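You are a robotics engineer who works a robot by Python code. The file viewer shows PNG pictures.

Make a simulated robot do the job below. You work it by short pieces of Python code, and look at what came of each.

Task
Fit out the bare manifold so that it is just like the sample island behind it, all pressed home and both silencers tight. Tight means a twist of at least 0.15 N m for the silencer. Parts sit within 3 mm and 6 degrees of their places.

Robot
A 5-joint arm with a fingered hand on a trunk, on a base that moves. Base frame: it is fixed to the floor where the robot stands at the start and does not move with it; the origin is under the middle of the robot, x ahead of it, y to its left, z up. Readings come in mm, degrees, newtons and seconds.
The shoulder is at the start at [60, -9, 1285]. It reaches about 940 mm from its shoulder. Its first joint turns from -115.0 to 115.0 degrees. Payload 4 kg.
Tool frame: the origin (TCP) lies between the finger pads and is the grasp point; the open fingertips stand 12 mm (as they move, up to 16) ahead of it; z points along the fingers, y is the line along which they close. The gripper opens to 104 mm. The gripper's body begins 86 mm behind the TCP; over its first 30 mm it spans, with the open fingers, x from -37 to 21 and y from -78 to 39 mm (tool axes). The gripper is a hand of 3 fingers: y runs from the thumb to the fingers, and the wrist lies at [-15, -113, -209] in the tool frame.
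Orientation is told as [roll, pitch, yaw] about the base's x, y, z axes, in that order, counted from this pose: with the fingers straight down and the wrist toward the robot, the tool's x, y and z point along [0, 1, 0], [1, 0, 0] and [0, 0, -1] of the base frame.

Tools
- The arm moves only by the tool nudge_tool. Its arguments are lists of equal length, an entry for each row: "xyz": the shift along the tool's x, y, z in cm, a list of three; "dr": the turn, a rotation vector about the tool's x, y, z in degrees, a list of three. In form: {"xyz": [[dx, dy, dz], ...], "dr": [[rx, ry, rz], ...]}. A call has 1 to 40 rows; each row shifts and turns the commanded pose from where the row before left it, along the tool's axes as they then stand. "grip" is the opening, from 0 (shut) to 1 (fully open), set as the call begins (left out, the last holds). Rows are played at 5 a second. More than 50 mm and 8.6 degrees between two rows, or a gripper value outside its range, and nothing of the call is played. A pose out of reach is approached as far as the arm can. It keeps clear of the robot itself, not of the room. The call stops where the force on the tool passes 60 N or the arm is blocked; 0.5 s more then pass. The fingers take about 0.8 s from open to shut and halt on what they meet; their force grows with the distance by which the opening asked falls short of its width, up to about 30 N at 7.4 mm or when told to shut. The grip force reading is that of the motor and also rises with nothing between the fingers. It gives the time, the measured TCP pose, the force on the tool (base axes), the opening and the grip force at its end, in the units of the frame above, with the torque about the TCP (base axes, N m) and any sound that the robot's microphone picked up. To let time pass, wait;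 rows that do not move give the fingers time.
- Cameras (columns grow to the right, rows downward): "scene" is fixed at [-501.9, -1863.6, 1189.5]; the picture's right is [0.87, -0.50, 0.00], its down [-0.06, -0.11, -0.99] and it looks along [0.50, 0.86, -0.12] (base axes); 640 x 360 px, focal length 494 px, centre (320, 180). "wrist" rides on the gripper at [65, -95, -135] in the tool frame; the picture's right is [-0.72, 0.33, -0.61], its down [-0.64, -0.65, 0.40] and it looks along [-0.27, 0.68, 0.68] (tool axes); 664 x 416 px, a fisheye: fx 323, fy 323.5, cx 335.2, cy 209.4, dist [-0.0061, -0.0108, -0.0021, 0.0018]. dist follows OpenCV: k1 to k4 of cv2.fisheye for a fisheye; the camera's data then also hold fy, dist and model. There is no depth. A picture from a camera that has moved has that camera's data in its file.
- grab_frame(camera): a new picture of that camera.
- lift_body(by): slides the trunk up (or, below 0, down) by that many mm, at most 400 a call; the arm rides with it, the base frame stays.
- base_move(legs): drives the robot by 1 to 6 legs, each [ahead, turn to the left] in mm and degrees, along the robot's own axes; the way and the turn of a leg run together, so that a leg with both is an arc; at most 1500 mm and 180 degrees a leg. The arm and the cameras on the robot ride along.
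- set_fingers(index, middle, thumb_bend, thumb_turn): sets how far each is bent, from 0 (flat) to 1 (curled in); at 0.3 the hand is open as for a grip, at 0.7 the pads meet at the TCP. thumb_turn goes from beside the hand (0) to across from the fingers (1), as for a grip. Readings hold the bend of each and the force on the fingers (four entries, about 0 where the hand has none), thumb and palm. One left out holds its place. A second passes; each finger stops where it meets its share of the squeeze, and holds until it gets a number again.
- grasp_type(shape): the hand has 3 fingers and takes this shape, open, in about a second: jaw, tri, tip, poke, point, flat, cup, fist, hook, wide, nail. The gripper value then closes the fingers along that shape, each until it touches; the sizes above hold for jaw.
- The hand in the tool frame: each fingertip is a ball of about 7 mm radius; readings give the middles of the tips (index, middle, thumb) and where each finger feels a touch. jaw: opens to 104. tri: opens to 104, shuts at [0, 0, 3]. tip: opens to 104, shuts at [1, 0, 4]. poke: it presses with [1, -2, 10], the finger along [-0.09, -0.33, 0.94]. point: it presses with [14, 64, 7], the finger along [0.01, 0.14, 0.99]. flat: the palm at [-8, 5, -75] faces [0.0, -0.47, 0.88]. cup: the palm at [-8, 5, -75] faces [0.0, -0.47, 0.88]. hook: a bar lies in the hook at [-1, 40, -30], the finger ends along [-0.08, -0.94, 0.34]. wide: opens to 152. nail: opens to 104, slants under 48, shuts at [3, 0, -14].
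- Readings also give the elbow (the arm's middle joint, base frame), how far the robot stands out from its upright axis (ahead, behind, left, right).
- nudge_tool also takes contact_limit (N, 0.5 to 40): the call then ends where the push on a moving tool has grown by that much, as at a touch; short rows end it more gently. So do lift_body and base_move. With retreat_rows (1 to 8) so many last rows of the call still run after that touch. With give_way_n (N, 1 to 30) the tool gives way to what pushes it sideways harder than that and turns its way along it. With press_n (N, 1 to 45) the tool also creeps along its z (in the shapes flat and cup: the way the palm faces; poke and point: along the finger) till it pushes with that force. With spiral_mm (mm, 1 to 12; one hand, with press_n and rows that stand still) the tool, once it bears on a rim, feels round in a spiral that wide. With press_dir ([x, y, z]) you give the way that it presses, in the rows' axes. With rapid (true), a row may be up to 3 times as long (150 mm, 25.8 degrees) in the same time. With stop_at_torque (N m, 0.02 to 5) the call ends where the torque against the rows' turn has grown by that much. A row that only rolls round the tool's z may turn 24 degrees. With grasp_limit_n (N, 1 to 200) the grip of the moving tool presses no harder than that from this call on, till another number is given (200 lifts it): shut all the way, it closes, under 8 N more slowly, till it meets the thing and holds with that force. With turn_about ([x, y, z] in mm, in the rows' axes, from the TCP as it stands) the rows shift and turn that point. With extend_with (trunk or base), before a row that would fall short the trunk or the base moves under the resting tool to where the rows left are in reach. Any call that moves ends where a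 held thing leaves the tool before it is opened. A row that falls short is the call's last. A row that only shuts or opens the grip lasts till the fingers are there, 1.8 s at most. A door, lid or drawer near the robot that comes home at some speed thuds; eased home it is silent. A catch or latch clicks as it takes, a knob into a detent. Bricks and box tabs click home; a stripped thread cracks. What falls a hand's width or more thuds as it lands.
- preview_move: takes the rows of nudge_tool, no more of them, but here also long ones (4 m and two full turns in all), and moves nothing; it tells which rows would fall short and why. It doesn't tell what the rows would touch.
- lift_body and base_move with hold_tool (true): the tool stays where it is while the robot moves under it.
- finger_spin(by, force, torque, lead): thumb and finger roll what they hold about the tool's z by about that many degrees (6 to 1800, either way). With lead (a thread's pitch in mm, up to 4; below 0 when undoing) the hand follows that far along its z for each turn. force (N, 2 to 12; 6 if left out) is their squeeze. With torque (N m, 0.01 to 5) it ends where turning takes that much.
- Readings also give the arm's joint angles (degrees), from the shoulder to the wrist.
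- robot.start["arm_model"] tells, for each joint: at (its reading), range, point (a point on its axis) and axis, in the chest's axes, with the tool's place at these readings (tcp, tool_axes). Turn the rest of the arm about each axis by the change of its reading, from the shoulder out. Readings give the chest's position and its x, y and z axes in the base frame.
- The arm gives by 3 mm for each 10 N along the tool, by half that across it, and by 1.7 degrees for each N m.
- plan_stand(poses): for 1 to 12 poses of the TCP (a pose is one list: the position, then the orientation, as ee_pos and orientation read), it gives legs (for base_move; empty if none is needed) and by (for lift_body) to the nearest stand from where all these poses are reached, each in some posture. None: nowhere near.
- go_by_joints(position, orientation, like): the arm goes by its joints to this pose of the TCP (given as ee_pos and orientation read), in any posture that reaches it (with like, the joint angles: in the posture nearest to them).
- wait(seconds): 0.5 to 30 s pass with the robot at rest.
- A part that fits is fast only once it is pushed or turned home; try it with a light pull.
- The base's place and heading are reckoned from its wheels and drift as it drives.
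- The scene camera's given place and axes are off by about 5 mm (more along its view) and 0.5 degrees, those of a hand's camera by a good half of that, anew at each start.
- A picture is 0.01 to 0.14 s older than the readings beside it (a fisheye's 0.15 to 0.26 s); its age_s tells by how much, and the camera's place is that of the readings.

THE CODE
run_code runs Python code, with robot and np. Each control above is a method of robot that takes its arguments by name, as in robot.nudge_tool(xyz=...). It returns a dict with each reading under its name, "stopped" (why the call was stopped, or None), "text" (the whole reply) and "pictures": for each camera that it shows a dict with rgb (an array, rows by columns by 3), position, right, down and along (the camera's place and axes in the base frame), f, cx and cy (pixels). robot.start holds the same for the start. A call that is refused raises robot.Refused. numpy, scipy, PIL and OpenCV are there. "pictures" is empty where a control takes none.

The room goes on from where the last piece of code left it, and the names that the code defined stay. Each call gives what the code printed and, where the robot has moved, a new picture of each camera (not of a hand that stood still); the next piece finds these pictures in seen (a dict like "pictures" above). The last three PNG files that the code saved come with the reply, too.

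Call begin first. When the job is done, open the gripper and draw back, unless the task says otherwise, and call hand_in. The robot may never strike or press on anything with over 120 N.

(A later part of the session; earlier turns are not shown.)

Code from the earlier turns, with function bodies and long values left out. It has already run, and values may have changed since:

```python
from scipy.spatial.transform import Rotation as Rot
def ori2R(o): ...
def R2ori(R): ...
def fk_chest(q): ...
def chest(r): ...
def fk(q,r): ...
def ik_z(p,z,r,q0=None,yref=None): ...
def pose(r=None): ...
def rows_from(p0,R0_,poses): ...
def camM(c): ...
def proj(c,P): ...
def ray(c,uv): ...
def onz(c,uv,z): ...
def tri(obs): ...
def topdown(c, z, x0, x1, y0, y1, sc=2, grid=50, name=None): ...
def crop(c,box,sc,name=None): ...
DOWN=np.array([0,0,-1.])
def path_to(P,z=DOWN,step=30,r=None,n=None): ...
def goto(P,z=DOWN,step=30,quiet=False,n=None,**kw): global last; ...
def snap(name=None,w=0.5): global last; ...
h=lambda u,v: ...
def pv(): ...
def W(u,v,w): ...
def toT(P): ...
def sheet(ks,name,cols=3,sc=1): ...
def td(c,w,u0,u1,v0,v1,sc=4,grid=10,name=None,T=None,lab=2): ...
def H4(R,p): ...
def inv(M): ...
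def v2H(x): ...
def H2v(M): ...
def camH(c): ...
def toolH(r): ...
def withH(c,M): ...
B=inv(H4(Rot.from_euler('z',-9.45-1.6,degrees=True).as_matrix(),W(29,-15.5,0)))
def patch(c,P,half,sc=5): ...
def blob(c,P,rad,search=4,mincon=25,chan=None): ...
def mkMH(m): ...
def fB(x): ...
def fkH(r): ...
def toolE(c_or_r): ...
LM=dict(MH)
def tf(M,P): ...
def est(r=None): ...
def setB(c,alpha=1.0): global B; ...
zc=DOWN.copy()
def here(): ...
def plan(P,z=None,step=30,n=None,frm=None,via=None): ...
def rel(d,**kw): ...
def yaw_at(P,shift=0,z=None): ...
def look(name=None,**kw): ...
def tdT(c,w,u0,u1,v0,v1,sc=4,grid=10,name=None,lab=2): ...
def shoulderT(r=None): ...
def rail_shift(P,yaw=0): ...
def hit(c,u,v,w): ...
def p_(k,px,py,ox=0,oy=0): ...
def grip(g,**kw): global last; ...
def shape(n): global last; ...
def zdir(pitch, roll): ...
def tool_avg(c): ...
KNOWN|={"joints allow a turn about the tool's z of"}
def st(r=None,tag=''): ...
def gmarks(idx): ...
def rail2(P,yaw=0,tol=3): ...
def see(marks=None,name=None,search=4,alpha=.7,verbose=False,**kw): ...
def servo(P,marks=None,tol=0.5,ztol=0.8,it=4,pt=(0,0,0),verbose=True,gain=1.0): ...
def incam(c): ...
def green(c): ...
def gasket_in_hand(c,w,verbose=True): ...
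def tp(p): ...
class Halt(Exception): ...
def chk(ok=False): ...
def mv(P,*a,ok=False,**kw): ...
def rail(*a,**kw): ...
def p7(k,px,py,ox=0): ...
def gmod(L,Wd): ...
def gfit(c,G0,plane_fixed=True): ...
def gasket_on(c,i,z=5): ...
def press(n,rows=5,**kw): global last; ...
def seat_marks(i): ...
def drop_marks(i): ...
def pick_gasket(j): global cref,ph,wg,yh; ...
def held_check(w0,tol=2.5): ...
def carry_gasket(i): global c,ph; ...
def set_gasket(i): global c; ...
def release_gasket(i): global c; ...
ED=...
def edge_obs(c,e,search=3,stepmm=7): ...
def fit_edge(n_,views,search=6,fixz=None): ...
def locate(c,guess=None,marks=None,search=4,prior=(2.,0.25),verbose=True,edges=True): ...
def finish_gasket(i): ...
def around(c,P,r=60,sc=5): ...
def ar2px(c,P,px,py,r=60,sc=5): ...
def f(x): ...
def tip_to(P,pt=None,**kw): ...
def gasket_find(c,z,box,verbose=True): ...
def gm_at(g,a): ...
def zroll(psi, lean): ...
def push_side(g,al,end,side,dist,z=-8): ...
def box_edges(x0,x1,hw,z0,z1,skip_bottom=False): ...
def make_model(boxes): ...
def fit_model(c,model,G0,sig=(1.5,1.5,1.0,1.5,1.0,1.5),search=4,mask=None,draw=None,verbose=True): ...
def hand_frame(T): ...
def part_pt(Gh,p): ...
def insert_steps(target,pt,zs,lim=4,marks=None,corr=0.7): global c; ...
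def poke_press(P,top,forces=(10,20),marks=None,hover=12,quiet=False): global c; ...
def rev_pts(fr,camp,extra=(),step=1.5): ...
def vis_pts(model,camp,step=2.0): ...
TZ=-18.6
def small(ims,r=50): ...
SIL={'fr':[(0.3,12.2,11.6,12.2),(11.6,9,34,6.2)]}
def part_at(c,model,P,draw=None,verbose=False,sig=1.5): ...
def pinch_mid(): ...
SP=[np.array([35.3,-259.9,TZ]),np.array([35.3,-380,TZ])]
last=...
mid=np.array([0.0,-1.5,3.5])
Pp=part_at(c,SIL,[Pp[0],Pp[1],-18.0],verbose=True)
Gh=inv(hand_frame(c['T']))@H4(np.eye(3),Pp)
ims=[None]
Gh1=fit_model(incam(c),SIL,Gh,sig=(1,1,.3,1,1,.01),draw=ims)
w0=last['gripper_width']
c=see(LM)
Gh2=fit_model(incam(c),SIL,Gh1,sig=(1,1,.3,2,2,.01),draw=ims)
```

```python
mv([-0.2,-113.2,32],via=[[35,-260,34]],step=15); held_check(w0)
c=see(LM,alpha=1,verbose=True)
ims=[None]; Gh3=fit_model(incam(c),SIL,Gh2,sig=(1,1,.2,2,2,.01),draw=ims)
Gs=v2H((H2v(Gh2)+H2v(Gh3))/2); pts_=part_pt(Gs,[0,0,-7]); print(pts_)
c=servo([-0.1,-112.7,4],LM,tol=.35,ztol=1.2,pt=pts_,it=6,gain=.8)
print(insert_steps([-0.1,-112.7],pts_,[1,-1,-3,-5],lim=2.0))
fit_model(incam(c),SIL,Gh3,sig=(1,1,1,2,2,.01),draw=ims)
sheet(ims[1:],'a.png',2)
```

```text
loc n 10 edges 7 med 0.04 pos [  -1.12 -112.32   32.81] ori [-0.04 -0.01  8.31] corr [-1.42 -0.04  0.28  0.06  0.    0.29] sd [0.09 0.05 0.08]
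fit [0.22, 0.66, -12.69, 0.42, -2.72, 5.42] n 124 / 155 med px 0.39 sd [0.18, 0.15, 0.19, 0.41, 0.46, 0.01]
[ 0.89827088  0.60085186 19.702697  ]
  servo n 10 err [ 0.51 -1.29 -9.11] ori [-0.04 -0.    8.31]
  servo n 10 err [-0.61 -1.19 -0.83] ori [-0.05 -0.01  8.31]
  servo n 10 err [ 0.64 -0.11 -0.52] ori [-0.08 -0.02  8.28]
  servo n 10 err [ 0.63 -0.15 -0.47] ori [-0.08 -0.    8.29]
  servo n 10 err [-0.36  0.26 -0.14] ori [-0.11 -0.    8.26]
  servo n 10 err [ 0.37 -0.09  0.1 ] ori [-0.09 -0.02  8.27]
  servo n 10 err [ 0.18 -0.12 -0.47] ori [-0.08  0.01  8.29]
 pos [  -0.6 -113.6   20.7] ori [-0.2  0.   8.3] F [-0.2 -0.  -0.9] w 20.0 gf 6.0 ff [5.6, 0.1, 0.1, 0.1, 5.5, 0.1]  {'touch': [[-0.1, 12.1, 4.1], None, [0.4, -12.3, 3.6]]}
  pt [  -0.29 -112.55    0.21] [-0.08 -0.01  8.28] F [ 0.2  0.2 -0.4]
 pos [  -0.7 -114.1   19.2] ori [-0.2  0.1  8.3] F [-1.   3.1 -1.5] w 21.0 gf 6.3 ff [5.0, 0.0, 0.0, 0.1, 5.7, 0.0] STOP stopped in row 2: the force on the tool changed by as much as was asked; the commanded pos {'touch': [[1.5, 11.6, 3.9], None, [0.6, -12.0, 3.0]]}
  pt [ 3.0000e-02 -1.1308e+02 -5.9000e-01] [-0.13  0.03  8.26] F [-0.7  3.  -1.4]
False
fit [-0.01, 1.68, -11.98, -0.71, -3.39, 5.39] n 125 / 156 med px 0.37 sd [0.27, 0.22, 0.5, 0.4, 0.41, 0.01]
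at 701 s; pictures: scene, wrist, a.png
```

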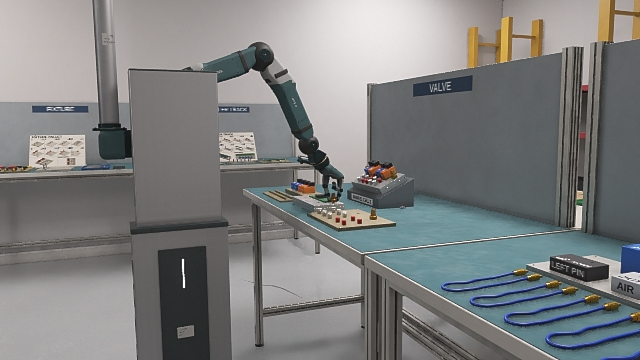

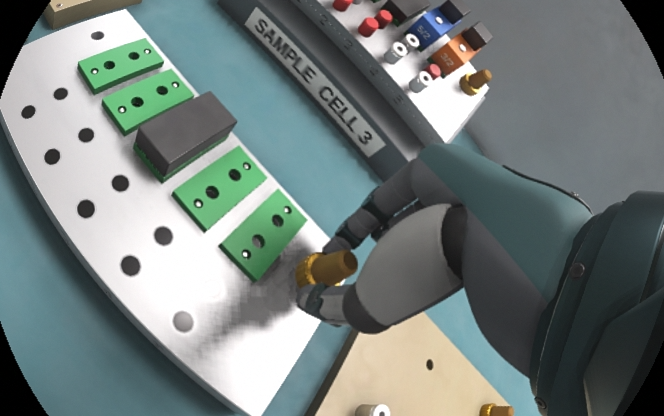

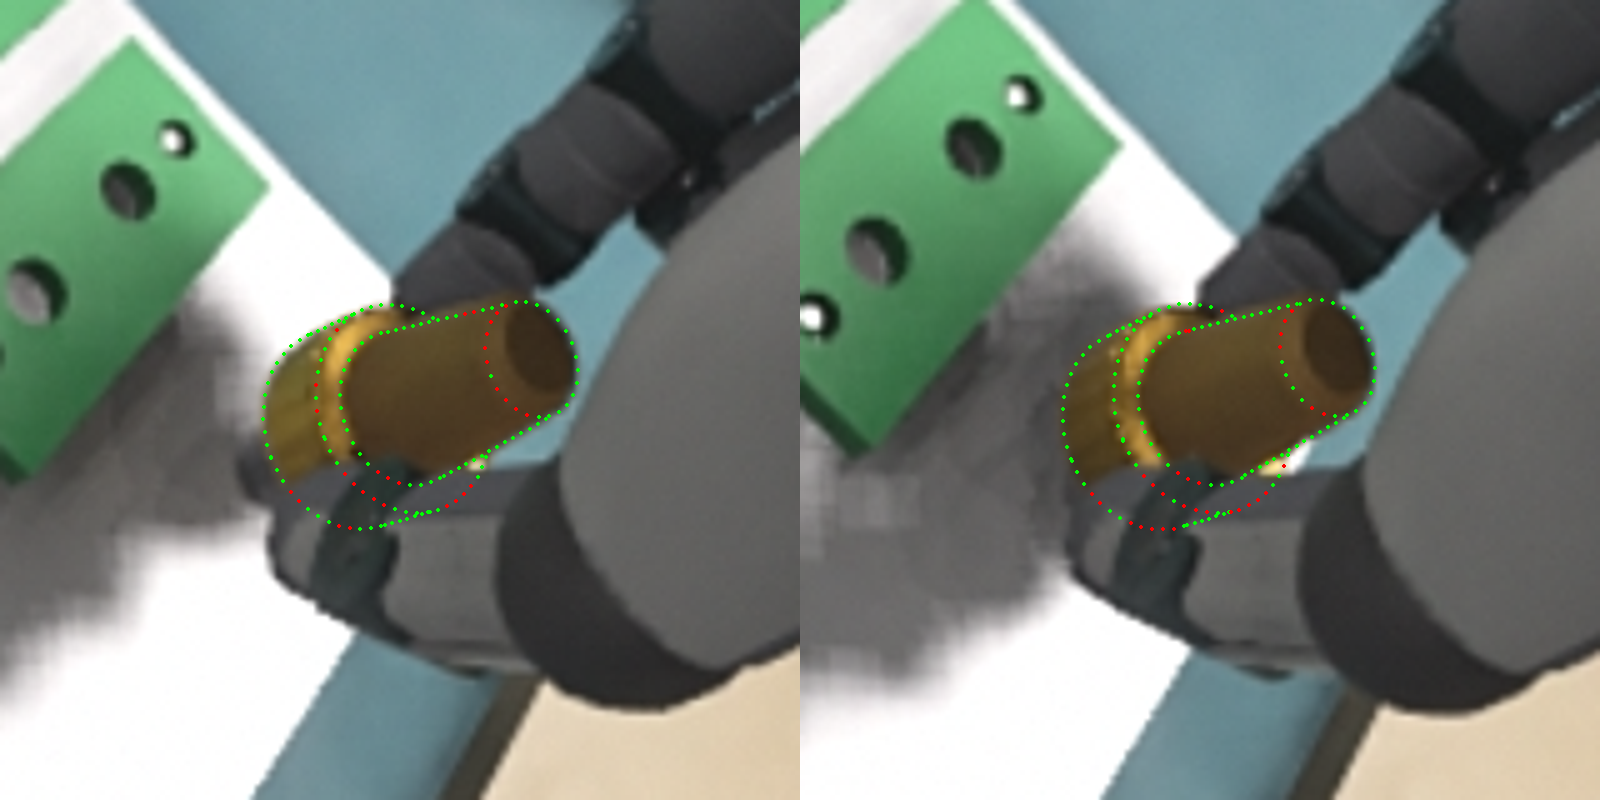

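```python
rel([0,0.9,-0.5]); last=robot.wait(seconds=.5); st()
def sil_pose(c,v,z0,draw=None,sig=(.4,.4,3,.5,.5,.01)):
    G=fit_model(c['cT'],SIL,H4(np.eye(3),[-0.1,v,z0]),sig=sig,draw=draw); return G
c=see(LM); ims=[None]; sil_pose(c,-112.7,6,ims)
last=robot.finger_spin(by=180,force=6,torque=0.1,lead=1.5); print(last['text'])
c=see(LM); sil_pose(c,-112.7,5.5,ims); print(c['T'][:3,3])
sheet(ims[1:],'a.png',2)
```

```text
pos [  -1.2 -113.3   18.5] ori [-0.1  0.   8.3] F [-0.3  1.5 -0.2] w 20.8 gf 6.6 ff [5.3, 0.0, 0.0, 0.0, 5.7, 0.1]  {'touch': [[0.6, 11.9, 3.8], None, [0.5, -12.0, 3.3]]}
fit [-0.45, -112.82, 5.83, 0.19, -0.83, -0.0] n 128 / 155 med px 0.43 sd [0.26, 0.14, 0.4, 0.31, 0.39, 0.01]
clock: 715.3
ee_pos: [500.7, -259.6, 908.3]
orientation: [-0.1, 0.0, -0.5]
ft_force: [-0.6, -0.3, -0.4]
moment: [0.01, -0.02, 0.0]
gripper_width: 25.3
grip_force: 0.1
shape: tip
bend: [0.59, 0.96, 0.63, 1.0]
finger forces: [0.1, 0.0, 0.0, 0.0, 0.0, 0.1]
fingertips: [[6.2, 21.0, 3.9], [-7.4, -3.3, -50.6], [-5.1, -20.5, 4.1]]
joint angles: [83.3, 59.8, 0.0, 95.1, 0.0, -11.9, -0.1]
elbow: [200.7, -272.4, 1424.4]
trunk travel left (down, up): [-798.0, 192.0]
robot x, y, heading: [-119.1, -329.2, 82.9]
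stands out: [286.0, 286.0, 326.0, 650.0]
chest position: [-116.7, -328.0, 1285.0]
chest axes: [[0.1248, 0.9922, 0.0], [-0.9922, 0.1248, 0.0001], [0.0001, 0.0, 1.0]]
fingers rolled: 184.0
strokes: 6
fit [-0.14, -112.89, 4.49, 0.29, -0.71, -0.0] n 137 / 155 med px 0.39 sd [0.26, 0.14, 0.4, 0.3, 0.38, 0.01]
[  -0.61545538 -113.19387482   18.27111072]
at 716 s; pictures: scene, wrist, a.png
```

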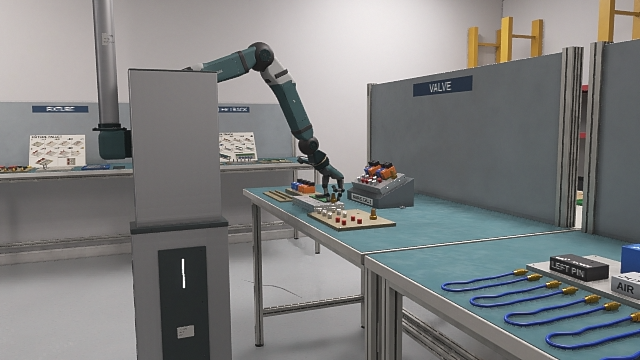

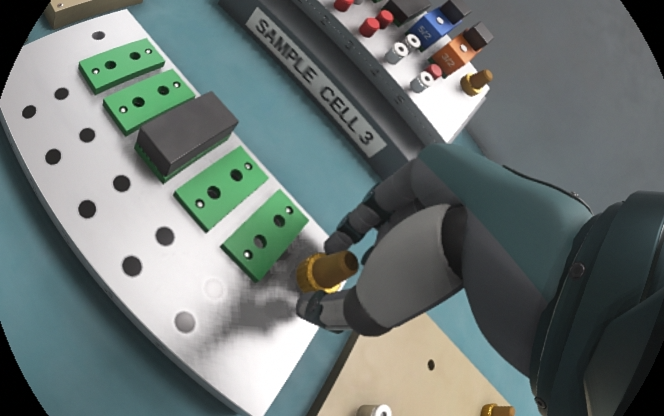

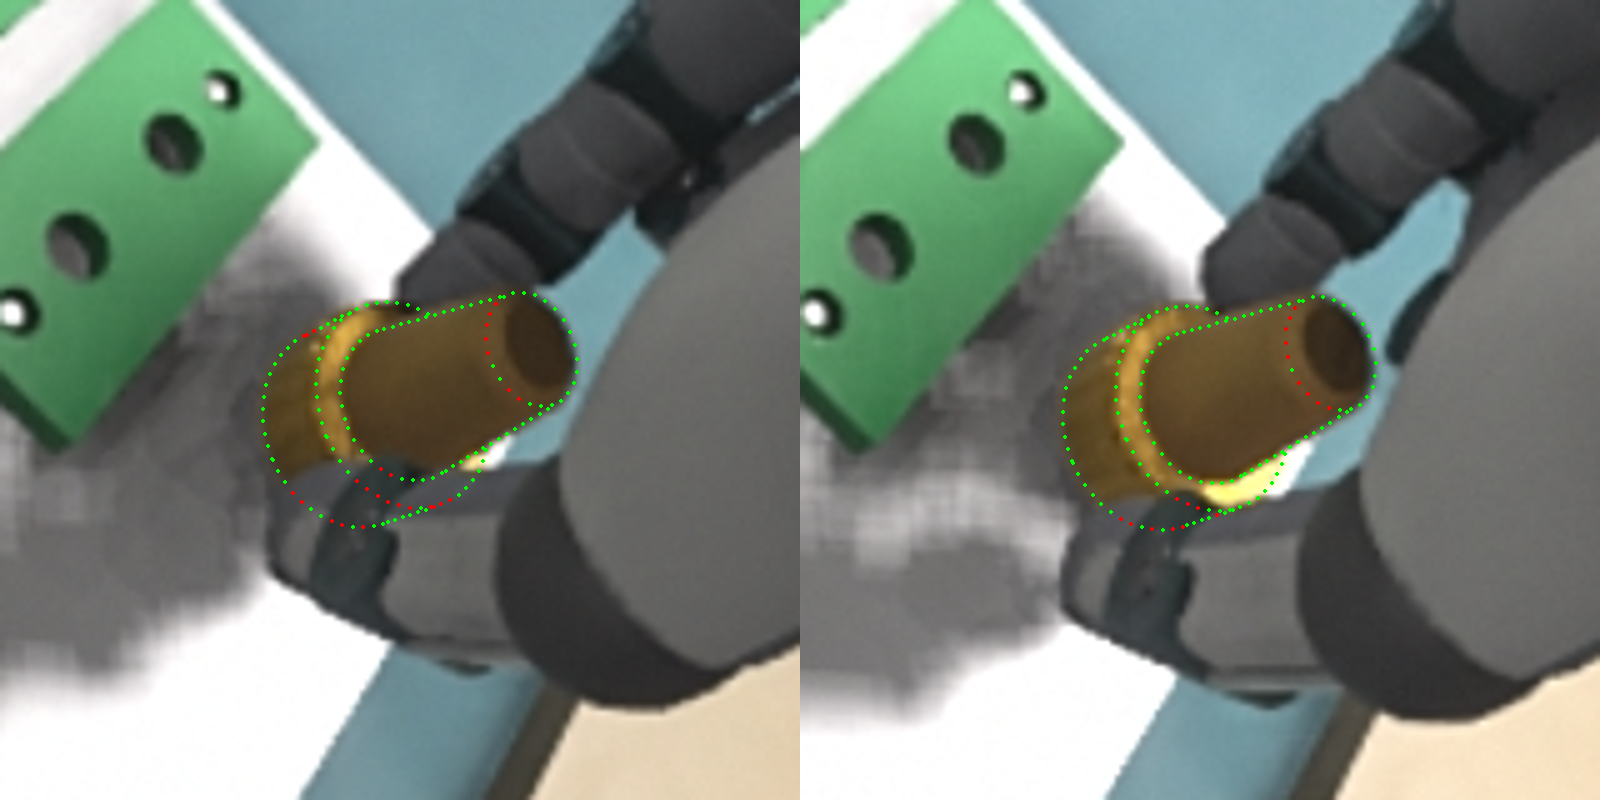

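```python
def spin(by,force,torque,lead=0.1):
    global last
    last=robot.finger_spin(by=by,force=force,torque=torque,lead=lead)
    print({k:v for k,v in last.items() if k not in KNOWN or k in('stopped','moment','gripper_width')})
c=servo([0.0,-112.7,13.4],LM,tol=.6,ztol=.5,gain=.8)
spin(720,6,0.1); c=see(LM); ims=[None]; G=sil_pose(c,-112.7,2,ims); print(c['T'][:3,3])
ims[1].save('a.png')
```

```text
servo n 10 err [ 0.64  0.55 -4.95] ori [-0.07 -0.02  8.29]
  servo n 10 err [ 0.6   0.58 -0.84] ori [-0.07 -0.02  8.28]
  servo n 10 err [-0.25 -0.5  -0.08] ori [ 0.01 -0.03  8.3 ]
{'stopped': None, 'moment': [-0.01, 0.01, 0.0], 'gripper_width': 24.4, 'fingers rolled': 719.0, 'strokes': 20}
fit [-0.51, -112.91, 0.76, -0.23, -0.39, 0.0] n 135 / 155 med px 0.45 sd [0.26, 0.14, 0.39, 0.3, 0.38, 0.01]
[   0.33132701 -112.12032482   13.33802937]
at 761 s; pictures: scene, wrist, a.png
```

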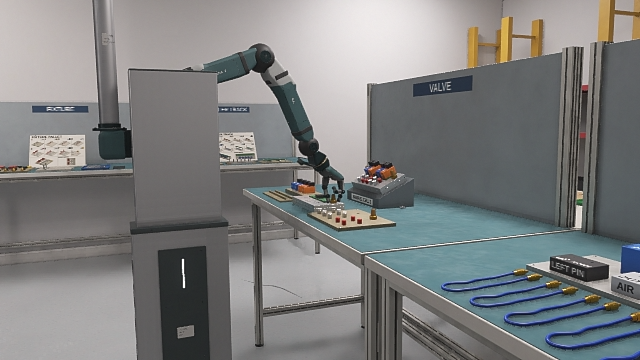

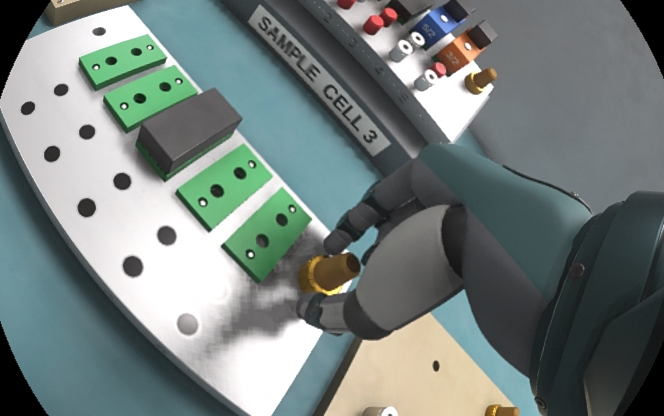

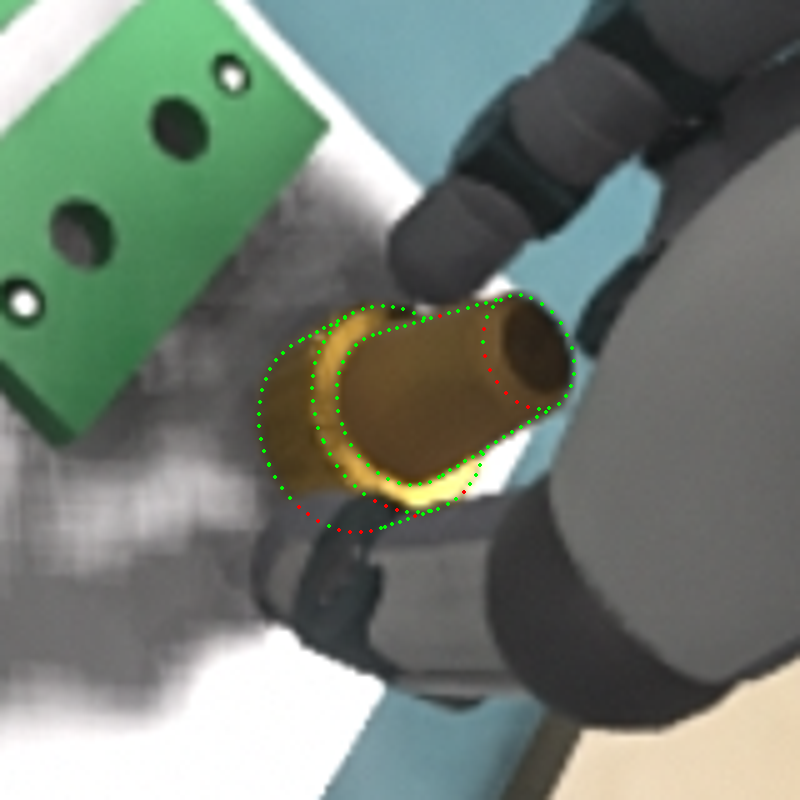

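```python
spin(360,6,0.1); print(last['text']); c=see(LM); ims=[None]; G=sil_pose(c,-112.7,0,ims); print(c['T'][:3,3])
```

```text
{'stopped': 'the wrist has no room to roll', 'moment': [0.02, -0.05, 0.0], 'gripper_width': 17.5, 'touch': [[0.4, 12.8, 5.7], None, [-1.7, -13.5, 2.7]], 'fingers rolled': 139.0, 'strokes': 4}
clock: 776.7
ee_pos: [500.4, -257.6, 902.7]
orientation: [0.0, -0.2, -0.2]
ft_force: [0.8, 0.3, 3.7]
mean force: [0.24, -0.08, 3.94]
moment: [0.02, -0.05, 0.0]
gripper_width: 17.5
grip_force: 8.9
shape: tip
bend: [0.63, 1.0, 0.62, 1.0]
finger forces: [12.6, 0.0, 0.1, 0.0, 8.7, 0.1]
fingertips: [[0.0, 14.7, 3.5], [-8.1, -2.9, -58.3], [-0.4, -19.1, 3.6]]
touch: [[0.4, 12.8, 5.7], -, [-1.7, -13.5, 2.7]]
joint angles: [83.1, 61.0, 0.0, 94.3, 0.0, -12.4, 0.0]
elbow: [204.8, -272.5, 1418.3]
trunk travel left (down, up): [-798.0, 192.0]
robot x, y, heading: [-119.1, -329.2, 82.9]
stands out: [286.0, 286.0, 326.0, 649.0]
chest position: [-117.1, -328.1, 1285.0]
chest axes: [[0.1248, 0.9922, 0.0001], [-0.9922, 0.1248, -0.0002], [-0.0002, -0.0001, 1.0]]
fingers rolled: 139.0
strokes: 4
stopped: the wrist has no room to roll
fit [-0.03, -113.06, -0.28, -0.6, -0.16, 0.0] n 125 / 155 med px 0.47 sd [0.27, 0.15, 0.41, 0.31, 0.41, 0.01]
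[   0.46240753 -111.50958142   11.94540095]
at 777 s; pictures: scene, wrist
```

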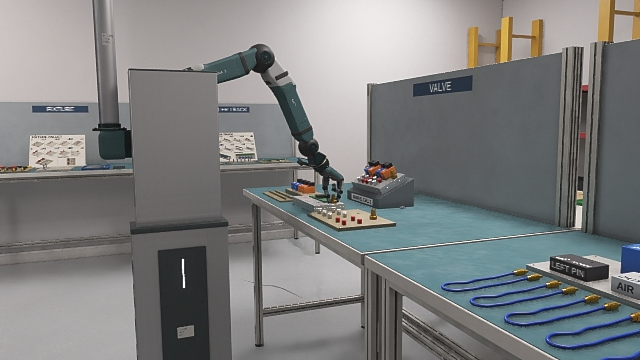

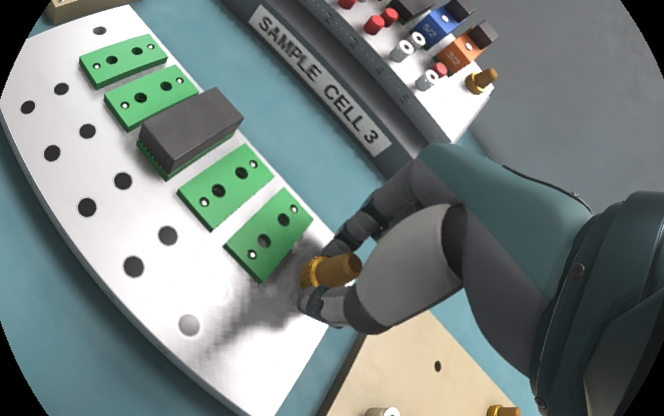

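```python
def mv_pt(P,pt,z,n=None,**kw):
    """move so that tool point pt goes to P with tool z = z"""
    Bi=inv(B); z=np.array(z,float); z/=np.linalg.norm(z); tcp=np.array(P,float)-z*pt[2]
    for _ in range(2):
        q,R,e=ik_z(tf(Bi,tcp),Bi[:3,:3]@z,last,last['joint angles']); tcp=np.array(P)-B[:3,:3]@R@np.array(pt)
    return mv(tcp,z=z,n=n,**kw)
def turn_pt(pt,z,n=2,**kw):
    """relative turn about tool point pt (model based)"""
    Bi=inv(B); p=here()[:3,3]; z=np.array(z,float); z/=np.linalg.norm(z)
    q,Ra,e=ik_z(tf(Bi,p),Bi[:3,:3]@zc,last,last['joint angles']); q,Rb,e=ik_z(tf(Bi,p),Bi[:3,:3]@z,last,q)
    d=B[:3,:3]@(Ra-Rb)@np.array(pt)
    return mv(p+d,z=z,frm=p,n=n,**kw)
def wrench(n=4):
    global last
    M=[];F=[]
    for _ in range(n):
        last=robot.wait(seconds=.5); M.append(last['moment']); F.append(last['mean force'])
    return B[:3,:3]@np.mean(F,0),B[:3,:3]@np.mean(M,0)
def lean_dir(psib,lean):
    # lean>0: clockwise yaw; closing line stays level
    psi=psib-np.degrees(np.arcsin(np.clip(np.tan(np.radians(lean))*0+1.327*np.sin(np.radians(lean))/np.hypot(np.cos(np.radians(lean)),1e-9)*0+1.31*np.sin(np.radians(lean)),-1,1)))
    return zroll(psi,lean)
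grip(0.33,grasp_limit_n=25); rel([0,0,2]); 
AX=np.array([-0.1,-112.7,9.2]); mid=np.array([0.0,-0.8,3.6]); psib=yaw_at(AX,z=DOWN)
turn_pt(mid,lean_dir(psib,-7),n=3)
c=servo(AX,LM,tol=.5,ztol=.5,pt=mid,gain=.8); print(tf(c['T'],last['fingertips']).round(1))
F0_,M0=wrench(5); print(F0_.round(2),M0.round(3))
grip(0.08,grasp_limit_n=25); st(); F,M=wrench(); print(F.round(1),(M-M0).round(3),last['fingertips'])
for ln in (-5.5,-4,-2.5):
    turn_pt(mid,lean_dir(psib,ln)); F,M=wrench(); print(ln,'yaw',R2ori(here()[:3,:3]).round(1),F.round(1),(M-M0).round(3),last['fingertips'][0],last['fingertips'][2],last['finger forces'],last.get('heard'))
    if (M-M0)[2]>0.2: break
```

```text
servo n 8 err [ 0.68 -0.61 -0.85] ori [-7.22 -0.19 18.45]
  servo n 8 err [ 0.65 -0.5   0.24] ori [-7.18 -0.26 18.39]
  servo n 8 err [-1.12  1.02 -0.67] ori [-7.28 -0.17 18.33]
  servo n 8 err [ 0.38 -0.62 -0.5 ] ori [-7.19 -0.2  18.4 ]
  servo n 8 err [-0.39  0.63  0.51] ori [-7.25 -0.24 18.34]
[[  23.2 -105.4    9. ]
 [  -2.  -116.5   60.2]
 [ -23.1 -120.4    9.9]]
[0.32 0.12 0.3 ] [-0.022 -0.001 -0.004]
 pos [   0.6 -113.7   11.8] ori [-7.3 -0.1 18.2] F [-0.7 -0.6  0.7] w 19.7 gf 24.8 ff [21.4, 0.0, 0.0, 0.1, 22.2, 0.0]  {'touch': [[0.7, 10.4, 2.7], None, [-0.3, -14.0, 3.1]]}
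[-1.1 -1.4 -0.1] [0.021 0.022 0.024] [[-0.2, 14.7, 3.0], [-9.2, -1.4, -58.6], [0.2, -18.1, 2.7]]
-5.5 yaw [-5.5 -0.1 16.1] [-0.6 -2.5  0.4] [-0.003 -0.015  0.009] [1.3, 14.9, 3.5] [-0.6, -17.7, 2.1] [22.7, 0.0, 0.0, 0.0, 23.7, 0.0] None
-4 yaw [-4.2 -0.1 14.3] [-1.8 -3.   0.5] [ 0.025 -0.021  0.086] [1.3, 14.9, 3.5] [0.0, -17.5, 2.3] [22.0, 0.0, 0.0, 0.0, 24.3, 0.0] None
-2.5 yaw [-2.6  0.  12. ] [-1.5 -4.8 -0.1] [-0.006  0.005  0.184] [0.5, 15.4, 4.7] [-0.3, -17.8, 2.7] [21.8, 0.0, 0.0, 0.0, 25.1, 0.0] None
at 798 s; pictures: scene, wrist
```

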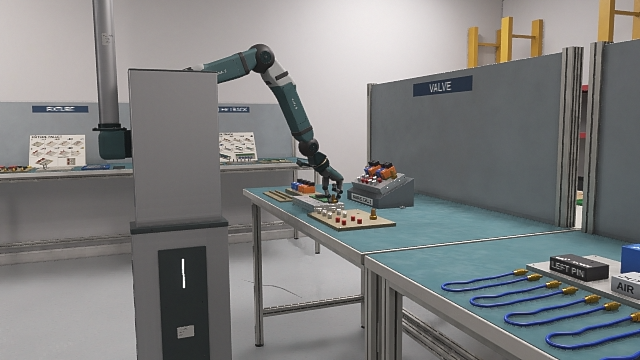

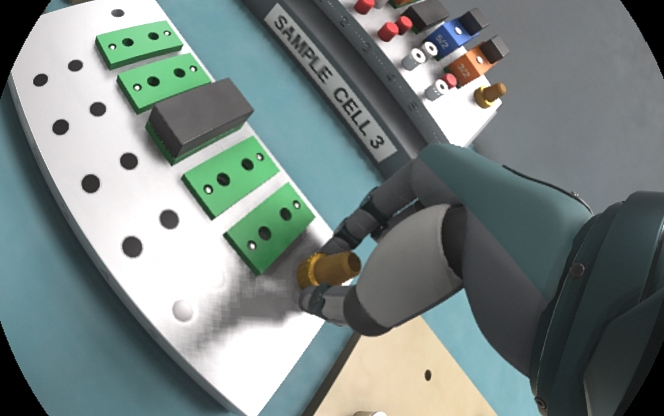

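```python
for ln in (-1.6,-0.8,0,0.8):
    turn_pt(mid,lean_dir(psib,ln),n=1); h_=last.get('heard'); F,M=wrench(5); print(ln,'yaw',R2ori(here()[:3,:3]).round(1),F.round(1),(M-M0).round(3),last['touch'],h_,last.get('heard'))
    if (M-M0)[2]>0.22: break
last=robot.wait(seconds=2); F,M=wrench(5); print('held',F.round(1),(M-M0).round(3))
grip(0.36); st(); rel([0,0,40],step=8); mv([-20,-135,60],z=DOWN); c=see(LM); ims=[None]; sil_pose(c,-112.7,0,ims); ims[1].save('a.png')
LM.pop('sR')
```

```text
-1.6 yaw [-1.8  0.1 10.9] [-1.5 -6.7  0.1] [-0.03   0.012  0.216] [[0.0, 11.0, 2.9], None, [0.9, -13.9, 2.4]] None None
-0.8 yaw [-1.  -0.4  9.8] [-2.4 -7.8 -0.1] [-0.042  0.01   0.228] [[0.0, 11.7, 3.1], None, [1.3, -13.8, 3.2]] None None
held [-2.5 -8.3  0. ] [-0.03  -0.001  0.22 ]
 pos [   0.  -113.4   10.5] ori [-1.1 -0.4  9.8] F [-0.4 -2.6  0.6] w 39.8 gf 5.8 ff [0.3, 0.0, 0.0, 0.0, 0.0, 0.0]  
fit [-0.79, -112.78, 0.9, 0.16, -0.58, -0.0] n 149 / 156 med px 0.34 sd [0.3, 0.12, 0.51, 0.28, 0.39, 0.01]
at 813 s; pictures: scene, wrist, a.png
```

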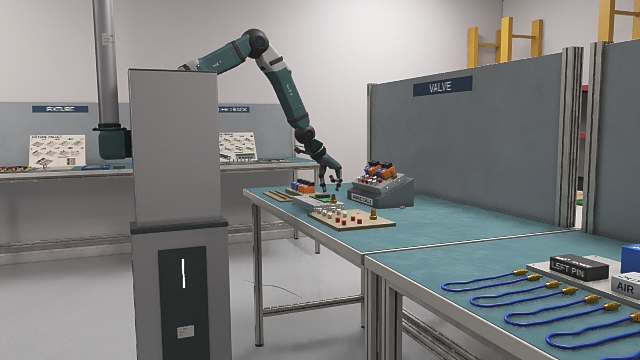

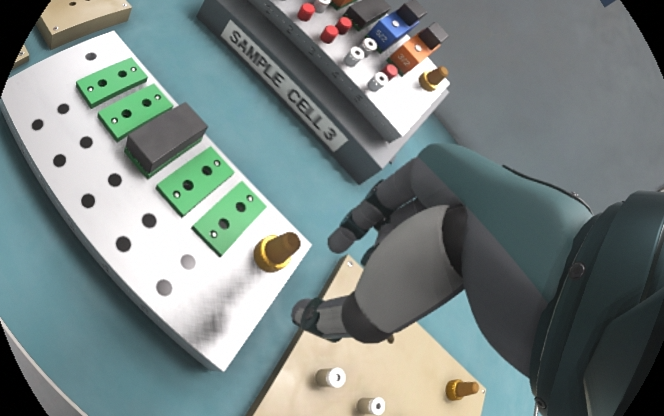

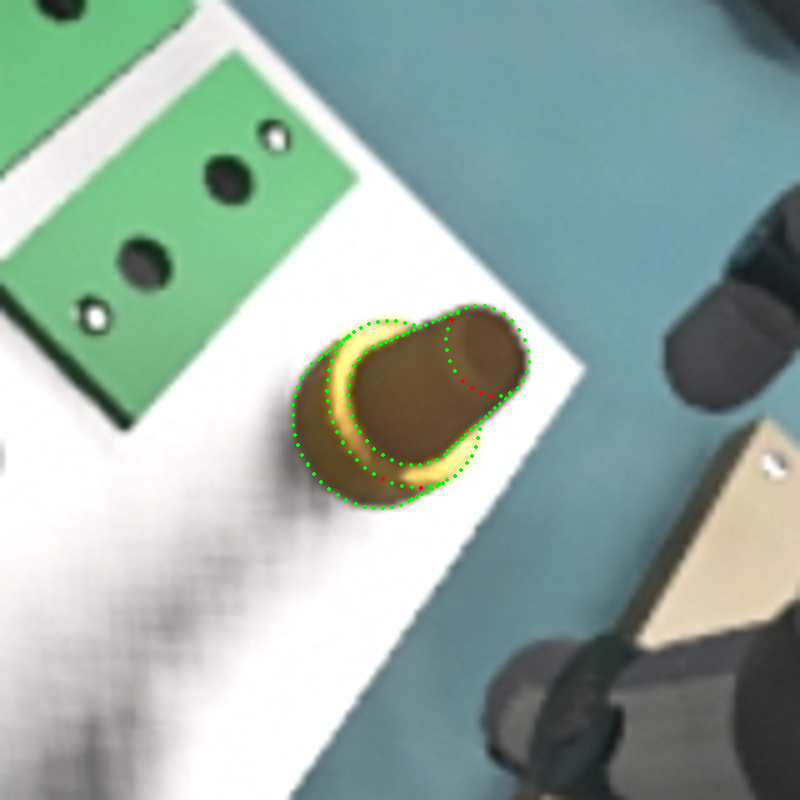

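```python
TZ=-18.0
def pick_round(model,P,hgt,open_g,close_g,lim,mid,safe,above):
    """P: base point of the part; hgt: height of the pads over it"""
    global c,Gs,w0
    if last['shape']!='tip': shape('tip')
    if abs(last['gripper_width']-open_g*104)>3: grip(open_g)
    mv([P[0],P[1],safe],step=25); c=see(LM,search=6,alpha=1,verbose=True); Pp=part_at(c,model,P,sig=3); print('part',Pp.round(2))
    tip_to(Pp+[0,0,above],pt=mid,step=10); c=servo(Pp+[0,0,above],LM,tol=.8,ztol=2,pt=mid,verbose=False); Pp=part_at(c,model,Pp)
    tip_to(Pp+[0,0,hgt+.8],pt=mid,step=3,contact_limit=3)
    c=servo(Pp+[0,0,hgt],LM,tol=.5,ztol=.5,pt=mid,gain=.8,verbose=False)
    Pp=part_at(c,model,Pp); Gh=inv(hand_frame(c['T']))@H4(np.eye(3),Pp); print('in hand before',H2v(Gh).round(2))
    grip(close_g,grasp_limit_n=lim); st(); chk()
    rel([0,0,12],step=1.5,contact_limit=4); w0=last['gripper_width']; st()
    rel([0,0,safe-here()[2,3]],step=8); held_check(w0,4)
    c=see(LM); ims=[None]; Gs=fit_model(incam(c),model,Gh,sig=(1.5,1,.25,2,1.5,.01),draw=ims); return ims[1]
grip(0.36)
im=pick_round(SIL,np.array([35.3,-380,TZ]),9.4,0.36,0.15,6,np.array([0.0,-1.0,3.5]),60,22)
mv([-0.2,112,60],via=[[-20,-110,62],[-20,40,60]],step=20); held_check(w0,4)
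mv([-0.2,112,32],step=8); c=see(LM,alpha=1,search=6,verbose=True)
ims=[None,im]; Gh3=fit_model(incam(c),SIL,Gs,sig=(1,1,.2,2,2,.01),draw=ims)
Gs=v2H((H2v(Gs)+H2v(Gh3))/2); pts_=part_pt(Gs,[0,0,-7]); print(pts_)
sheet(ims[1:],'a.png',2)
```

```text
loc n 0 edges 3 med 0.01 pos [  33.8  -380.77   60.89] ori [ -0.02   0.04 -15.96] corr [-0.93  0.19 -0.42 -0.01  0.05 -0.06] sd [0.46 0.65 0.24]
part [  34.86 -380.04  -18.  ]
in hand before [ -1.29  -0.35 -13.32  -0.09   0.04  15.91]
 pos [  36.  -380.1   -4.8] ori [  0.1   0.  -15.9] F [-0.3  0.2  0.1] w 22.1 gf 6.0 ff [5.1, 0.0, 0.0, 0.1, 5.7, 0.1]  {'touch': [[-0.5, 11.4, 4.1], None, [0.1, -13.2, 2.9]]}
 pos [  34.9 -380.5    7.1] ori [  0.1   0.  -15.9] F [ 0.1 -0.5  0.1] w 22.4 gf 6.0 ff [5.2, 0.0, 0.0, 0.0, 5.2, 0.0]  {'touch': [[0.2, 11.7, 3.7], None, [0.1, -12.6, 2.8]]}
fit [0.24, 0.49, -13.2, 0.64, -1.86, 15.91] n 133 / 155 med px 0.38 sd [0.17, 0.17, 0.23, 0.46, 0.43, 0.01]
loc n 0 edges 9 med 0.03 pos [  0.82 111.86  32.99] ori [-1.600e-01  2.000e-02  2.718e+01] corr [ 1.33 -0.79 -0.13 -0.15 -0.06 -0.12] sd [0.08 0.06 0.15]
fit [-0.86, 0.75, -13.24, 0.16, -2.89, 15.9] n 126 / 156 med px 0.32 sd [0.16, 0.16, 0.19, 0.41, 0.38, 0.01]
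[ 0.70996144 -0.0296443  20.2153814 ]
at 839 s; pictures: scene, wrist, a.png
```

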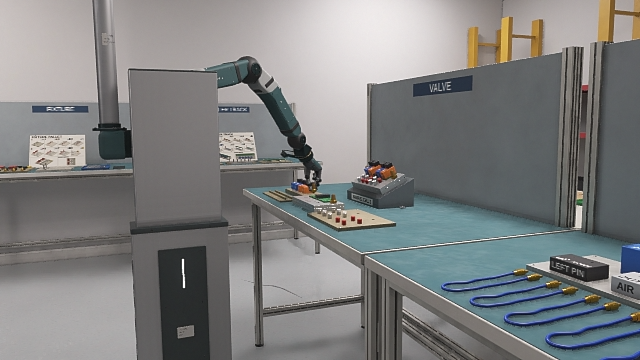

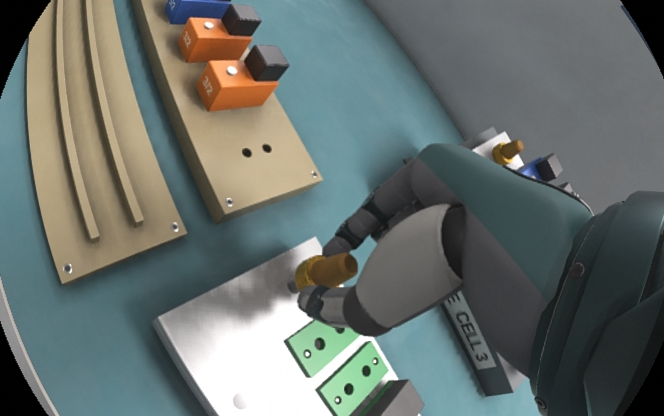

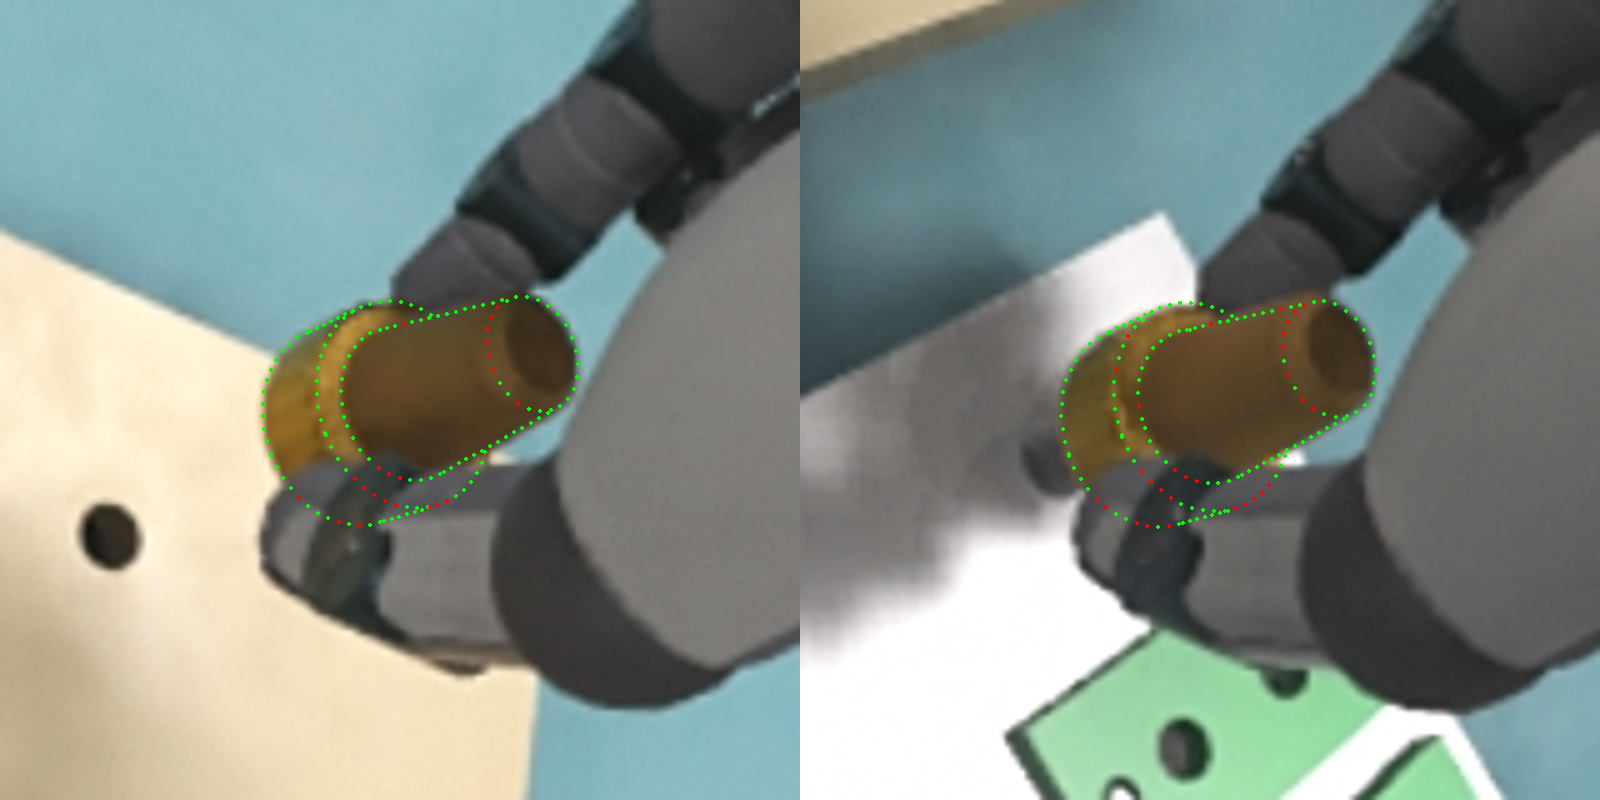

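```python
pts_=pts_+np.array([-0.3,0,0])
c=servo([-0.1,112.7,4],LM,tol=.35,ztol=1.2,pt=pts_,it=5,gain=.8)
print(insert_steps([-0.1,112.7],pts_,[1,-1,-2.5],lim=2.0)); st()
ims=[None]; sil_pose(c,112.7,6,ims); ims[1].save('a.png')
```

```text
servo n 0 err [-0.64  0.61 -8.84] ori [-1.500e-01  1.000e-02  2.718e+01]
  servo n 0 err [ 0.67  0.08 -1.67] ori [-0.11 -0.   27.21]
  servo n 0 err [ 0.02 -0.95  0.19] ori [-8.000e-02  2.000e-02  2.723e+01]
  servo n 0 err [ 0.26  0.23 -0.25] ori [-1.700e-01  2.000e-02  2.718e+01]
 pos [1.000e-01 1.122e+02 2.410e+01] ori [ 0.   0.  27.2] F [-0.4  1.3  2.4] w 19.5 gf 5.0 ff [4.1, 0.0, 0.1, 0.0, 3.5, 0.1] STOP stopped in row 4: the force on the tool changed by as much as was asked; the commanded pos {'touch': [[1.0, 11.6, 5.8], None, [1.6, -13.1, 7.3]]}
  pt [ -0.26 112.4    4.25] [-0.17  0.04 27.18] F [0.3 1.2 1.6]
False
 pos [-1.000e-01  1.118e+02  2.470e+01] ori [ 0.   0.  27.2] F [0.3 1.2 1.6] w 19.5 gf 4.9 ff [3.9, 0.0, 0.1, 0.0, 3.3, 0.0]  {'touch': [[0.9, 10.7, 5.5], None, [1.2, -13.5, 7.2]]}
fit [0.03, 112.34, 5.17, 0.94, -0.08, 0.0] n 108 / 155 med px 0.45 sd [0.32, 0.11, 0.46, 0.3, 0.39, 0.01]
at 845 s; pictures: scene, wrist, a.png
```

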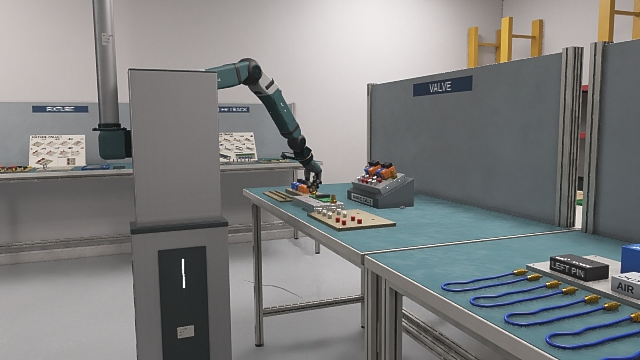

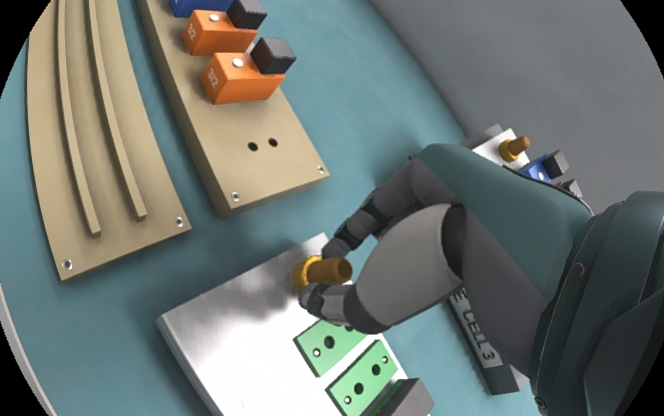

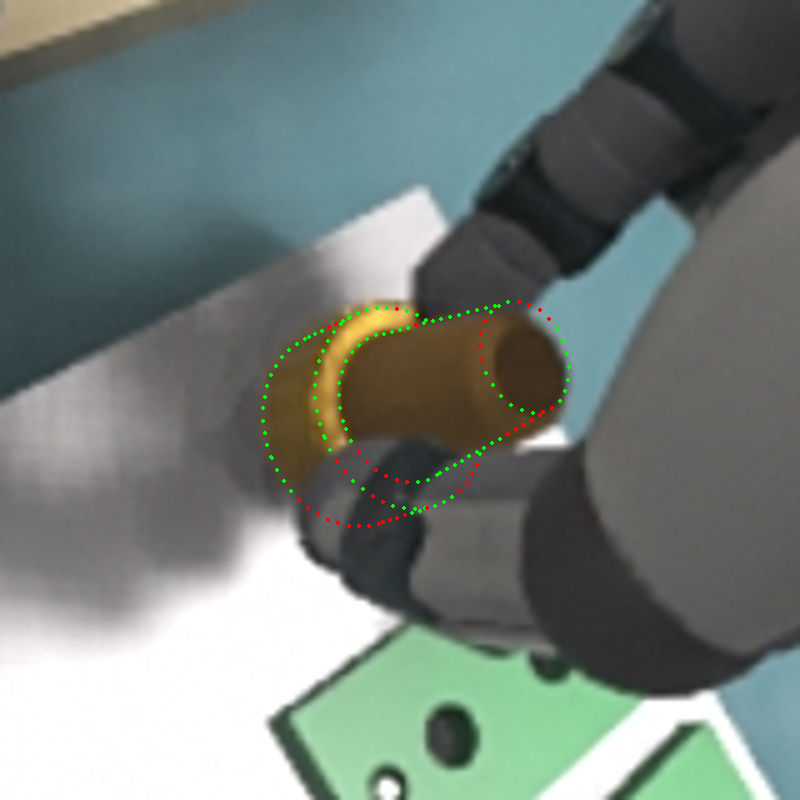

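```python
ims=[None]
G0=H4(Rot.from_euler('y',-6,degrees=True).as_matrix(),[0.7,112.7,6])
G=fit_model(c['cT'],SIL,G0,sig=(1,1,2,5,5,.01),draw=ims,search=5); G=fit_model(c['cT'],SIL,G,sig=(1,1,1,5,5,.01),draw=ims)
print(tf(G,[[0,0,-9],[0,0,0],[0,0,34]]).round(1)); print(tf(c['T'],last['fingertips']).round(1), c['T'][:3,3])
sheet([ims[2],crop(c,(250,220,370,340),7).resize((800,800))],'a.png',2)
```

```text
fit [0.79, 113.11, 6.08, 3.17, -5.23, 0.17] n 120 / 156 med px 0.41 sd [0.38, 0.11, 0.72, 0.35, 0.58, 0.01]
fit [0.62, 112.99, 5.76, 3.08, -4.03, 0.2] n 118 / 156 med px 0.44 sd [0.34, 0.13, 0.62, 0.38, 0.72, 0.01]
[[  1.3 113.5  -3.2]
 [  0.6 113.    5.8]
 [ -1.8 111.2  39.6]]
[[ 13.9 120.4  20.7]
 [  1.3 103.6  80.7]
 [-15.4 105.5  22.8]] [-5.61130415e-02  1.12106390e+02  2.44679202e+01]
at 845 s; pictures: a.png
```

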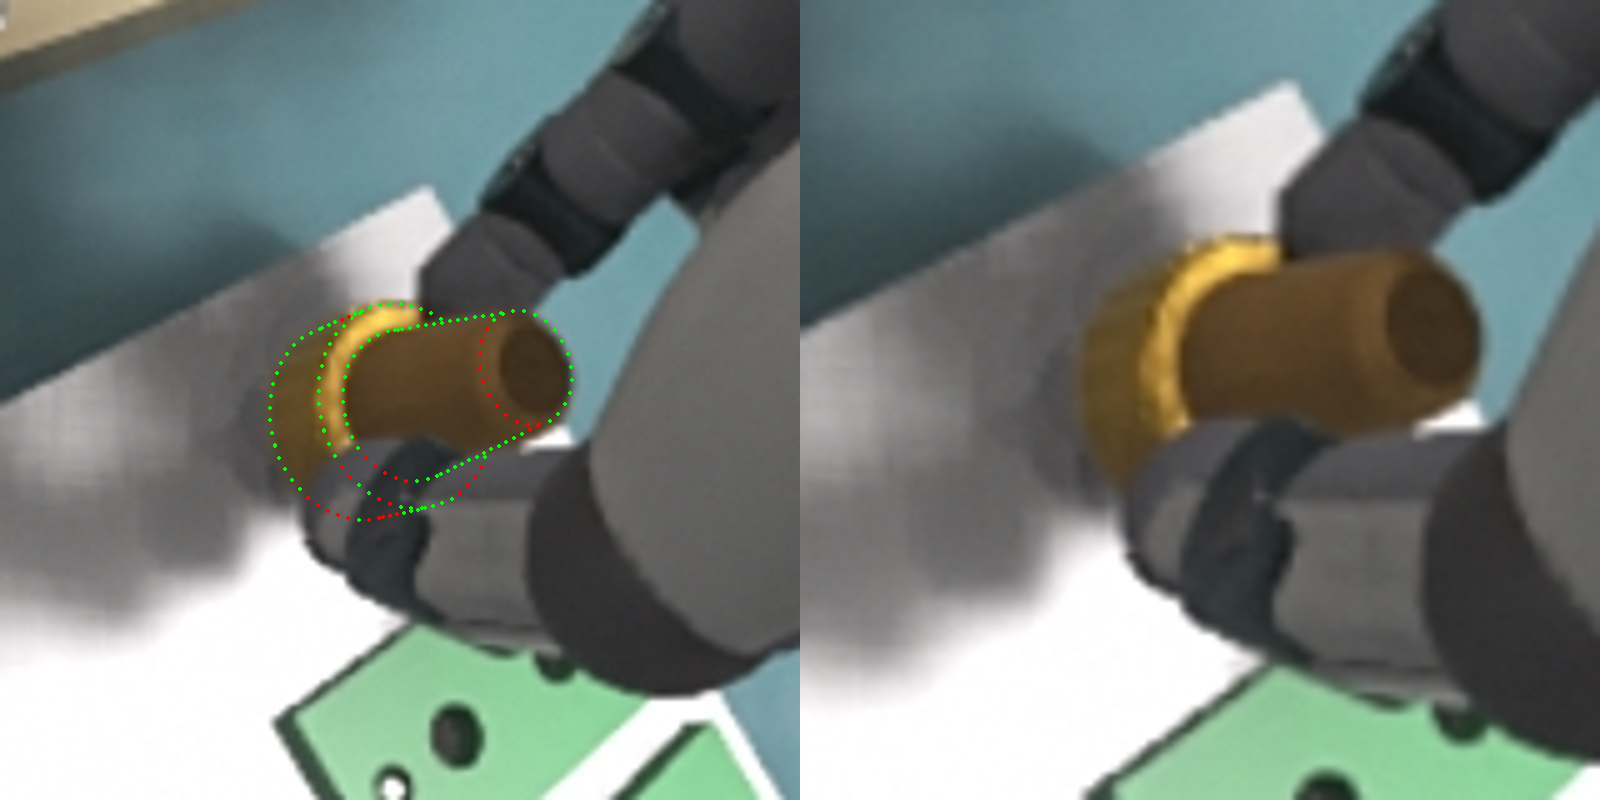

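```python
grip(0.27); st(); c=see(LM); ims=[None]
G=fit_model(c['cT'],SIL,G,sig=(1,1,1,4,4,.01),draw=ims); print(tf(G,[[0,0,-9],[0,0,0],[0,0,34]]).round(1))
grip(0.33); st(); c=see(LM)
G=fit_model(c['cT'],SIL,G,sig=(1,1,1,4,4,.01),draw=ims); print(tf(G,[[0,0,-9],[0,0,0],[0,0,34]]).round(1))
sheet(ims[1:],'a.png',2)
```

```text
pos [  0.3 110.9  23.3] ori [-0.1  0.  27.1] F [0.1 0.7 0.5] w 28.6 gf 0.1 ff [0.1, 0.0, 0.1, 0.0, 0.0, 0.0]  
fit [-0.58, 113.36, 7.23, 1.15, -4.09, 0.13] n 133 / 156 med px 0.31 sd [0.31, 0.1, 0.51, 0.31, 0.43, 0.01]
[[ 1.000e-01  1.135e+02 -1.700e+00]
 [-6.000e-01  1.134e+02  7.200e+00]
 [-3.000e+00  1.127e+02  4.110e+01]]
 pos [  0.5 110.8  24. ] ori [-0.1  0.  27.1] F [-0.2  0.  -0.1] w 34.0 gf 0.1 ff [0.1, 0.0, 0.0, 0.0, 0.0, 0.0]  
fit [-1.3, 113.39, 8.18, 0.91, -4.03, 0.12] n 148 / 156 med px 0.31 sd [0.3, 0.09, 0.5, 0.3, 0.43, 0.01]
[[ -0.7 113.5  -0.8]
 [ -1.3 113.4   8.2]
 [ -3.7 112.8  42.1]]
at 848 s; pictures: scene, wrist, a.png
```

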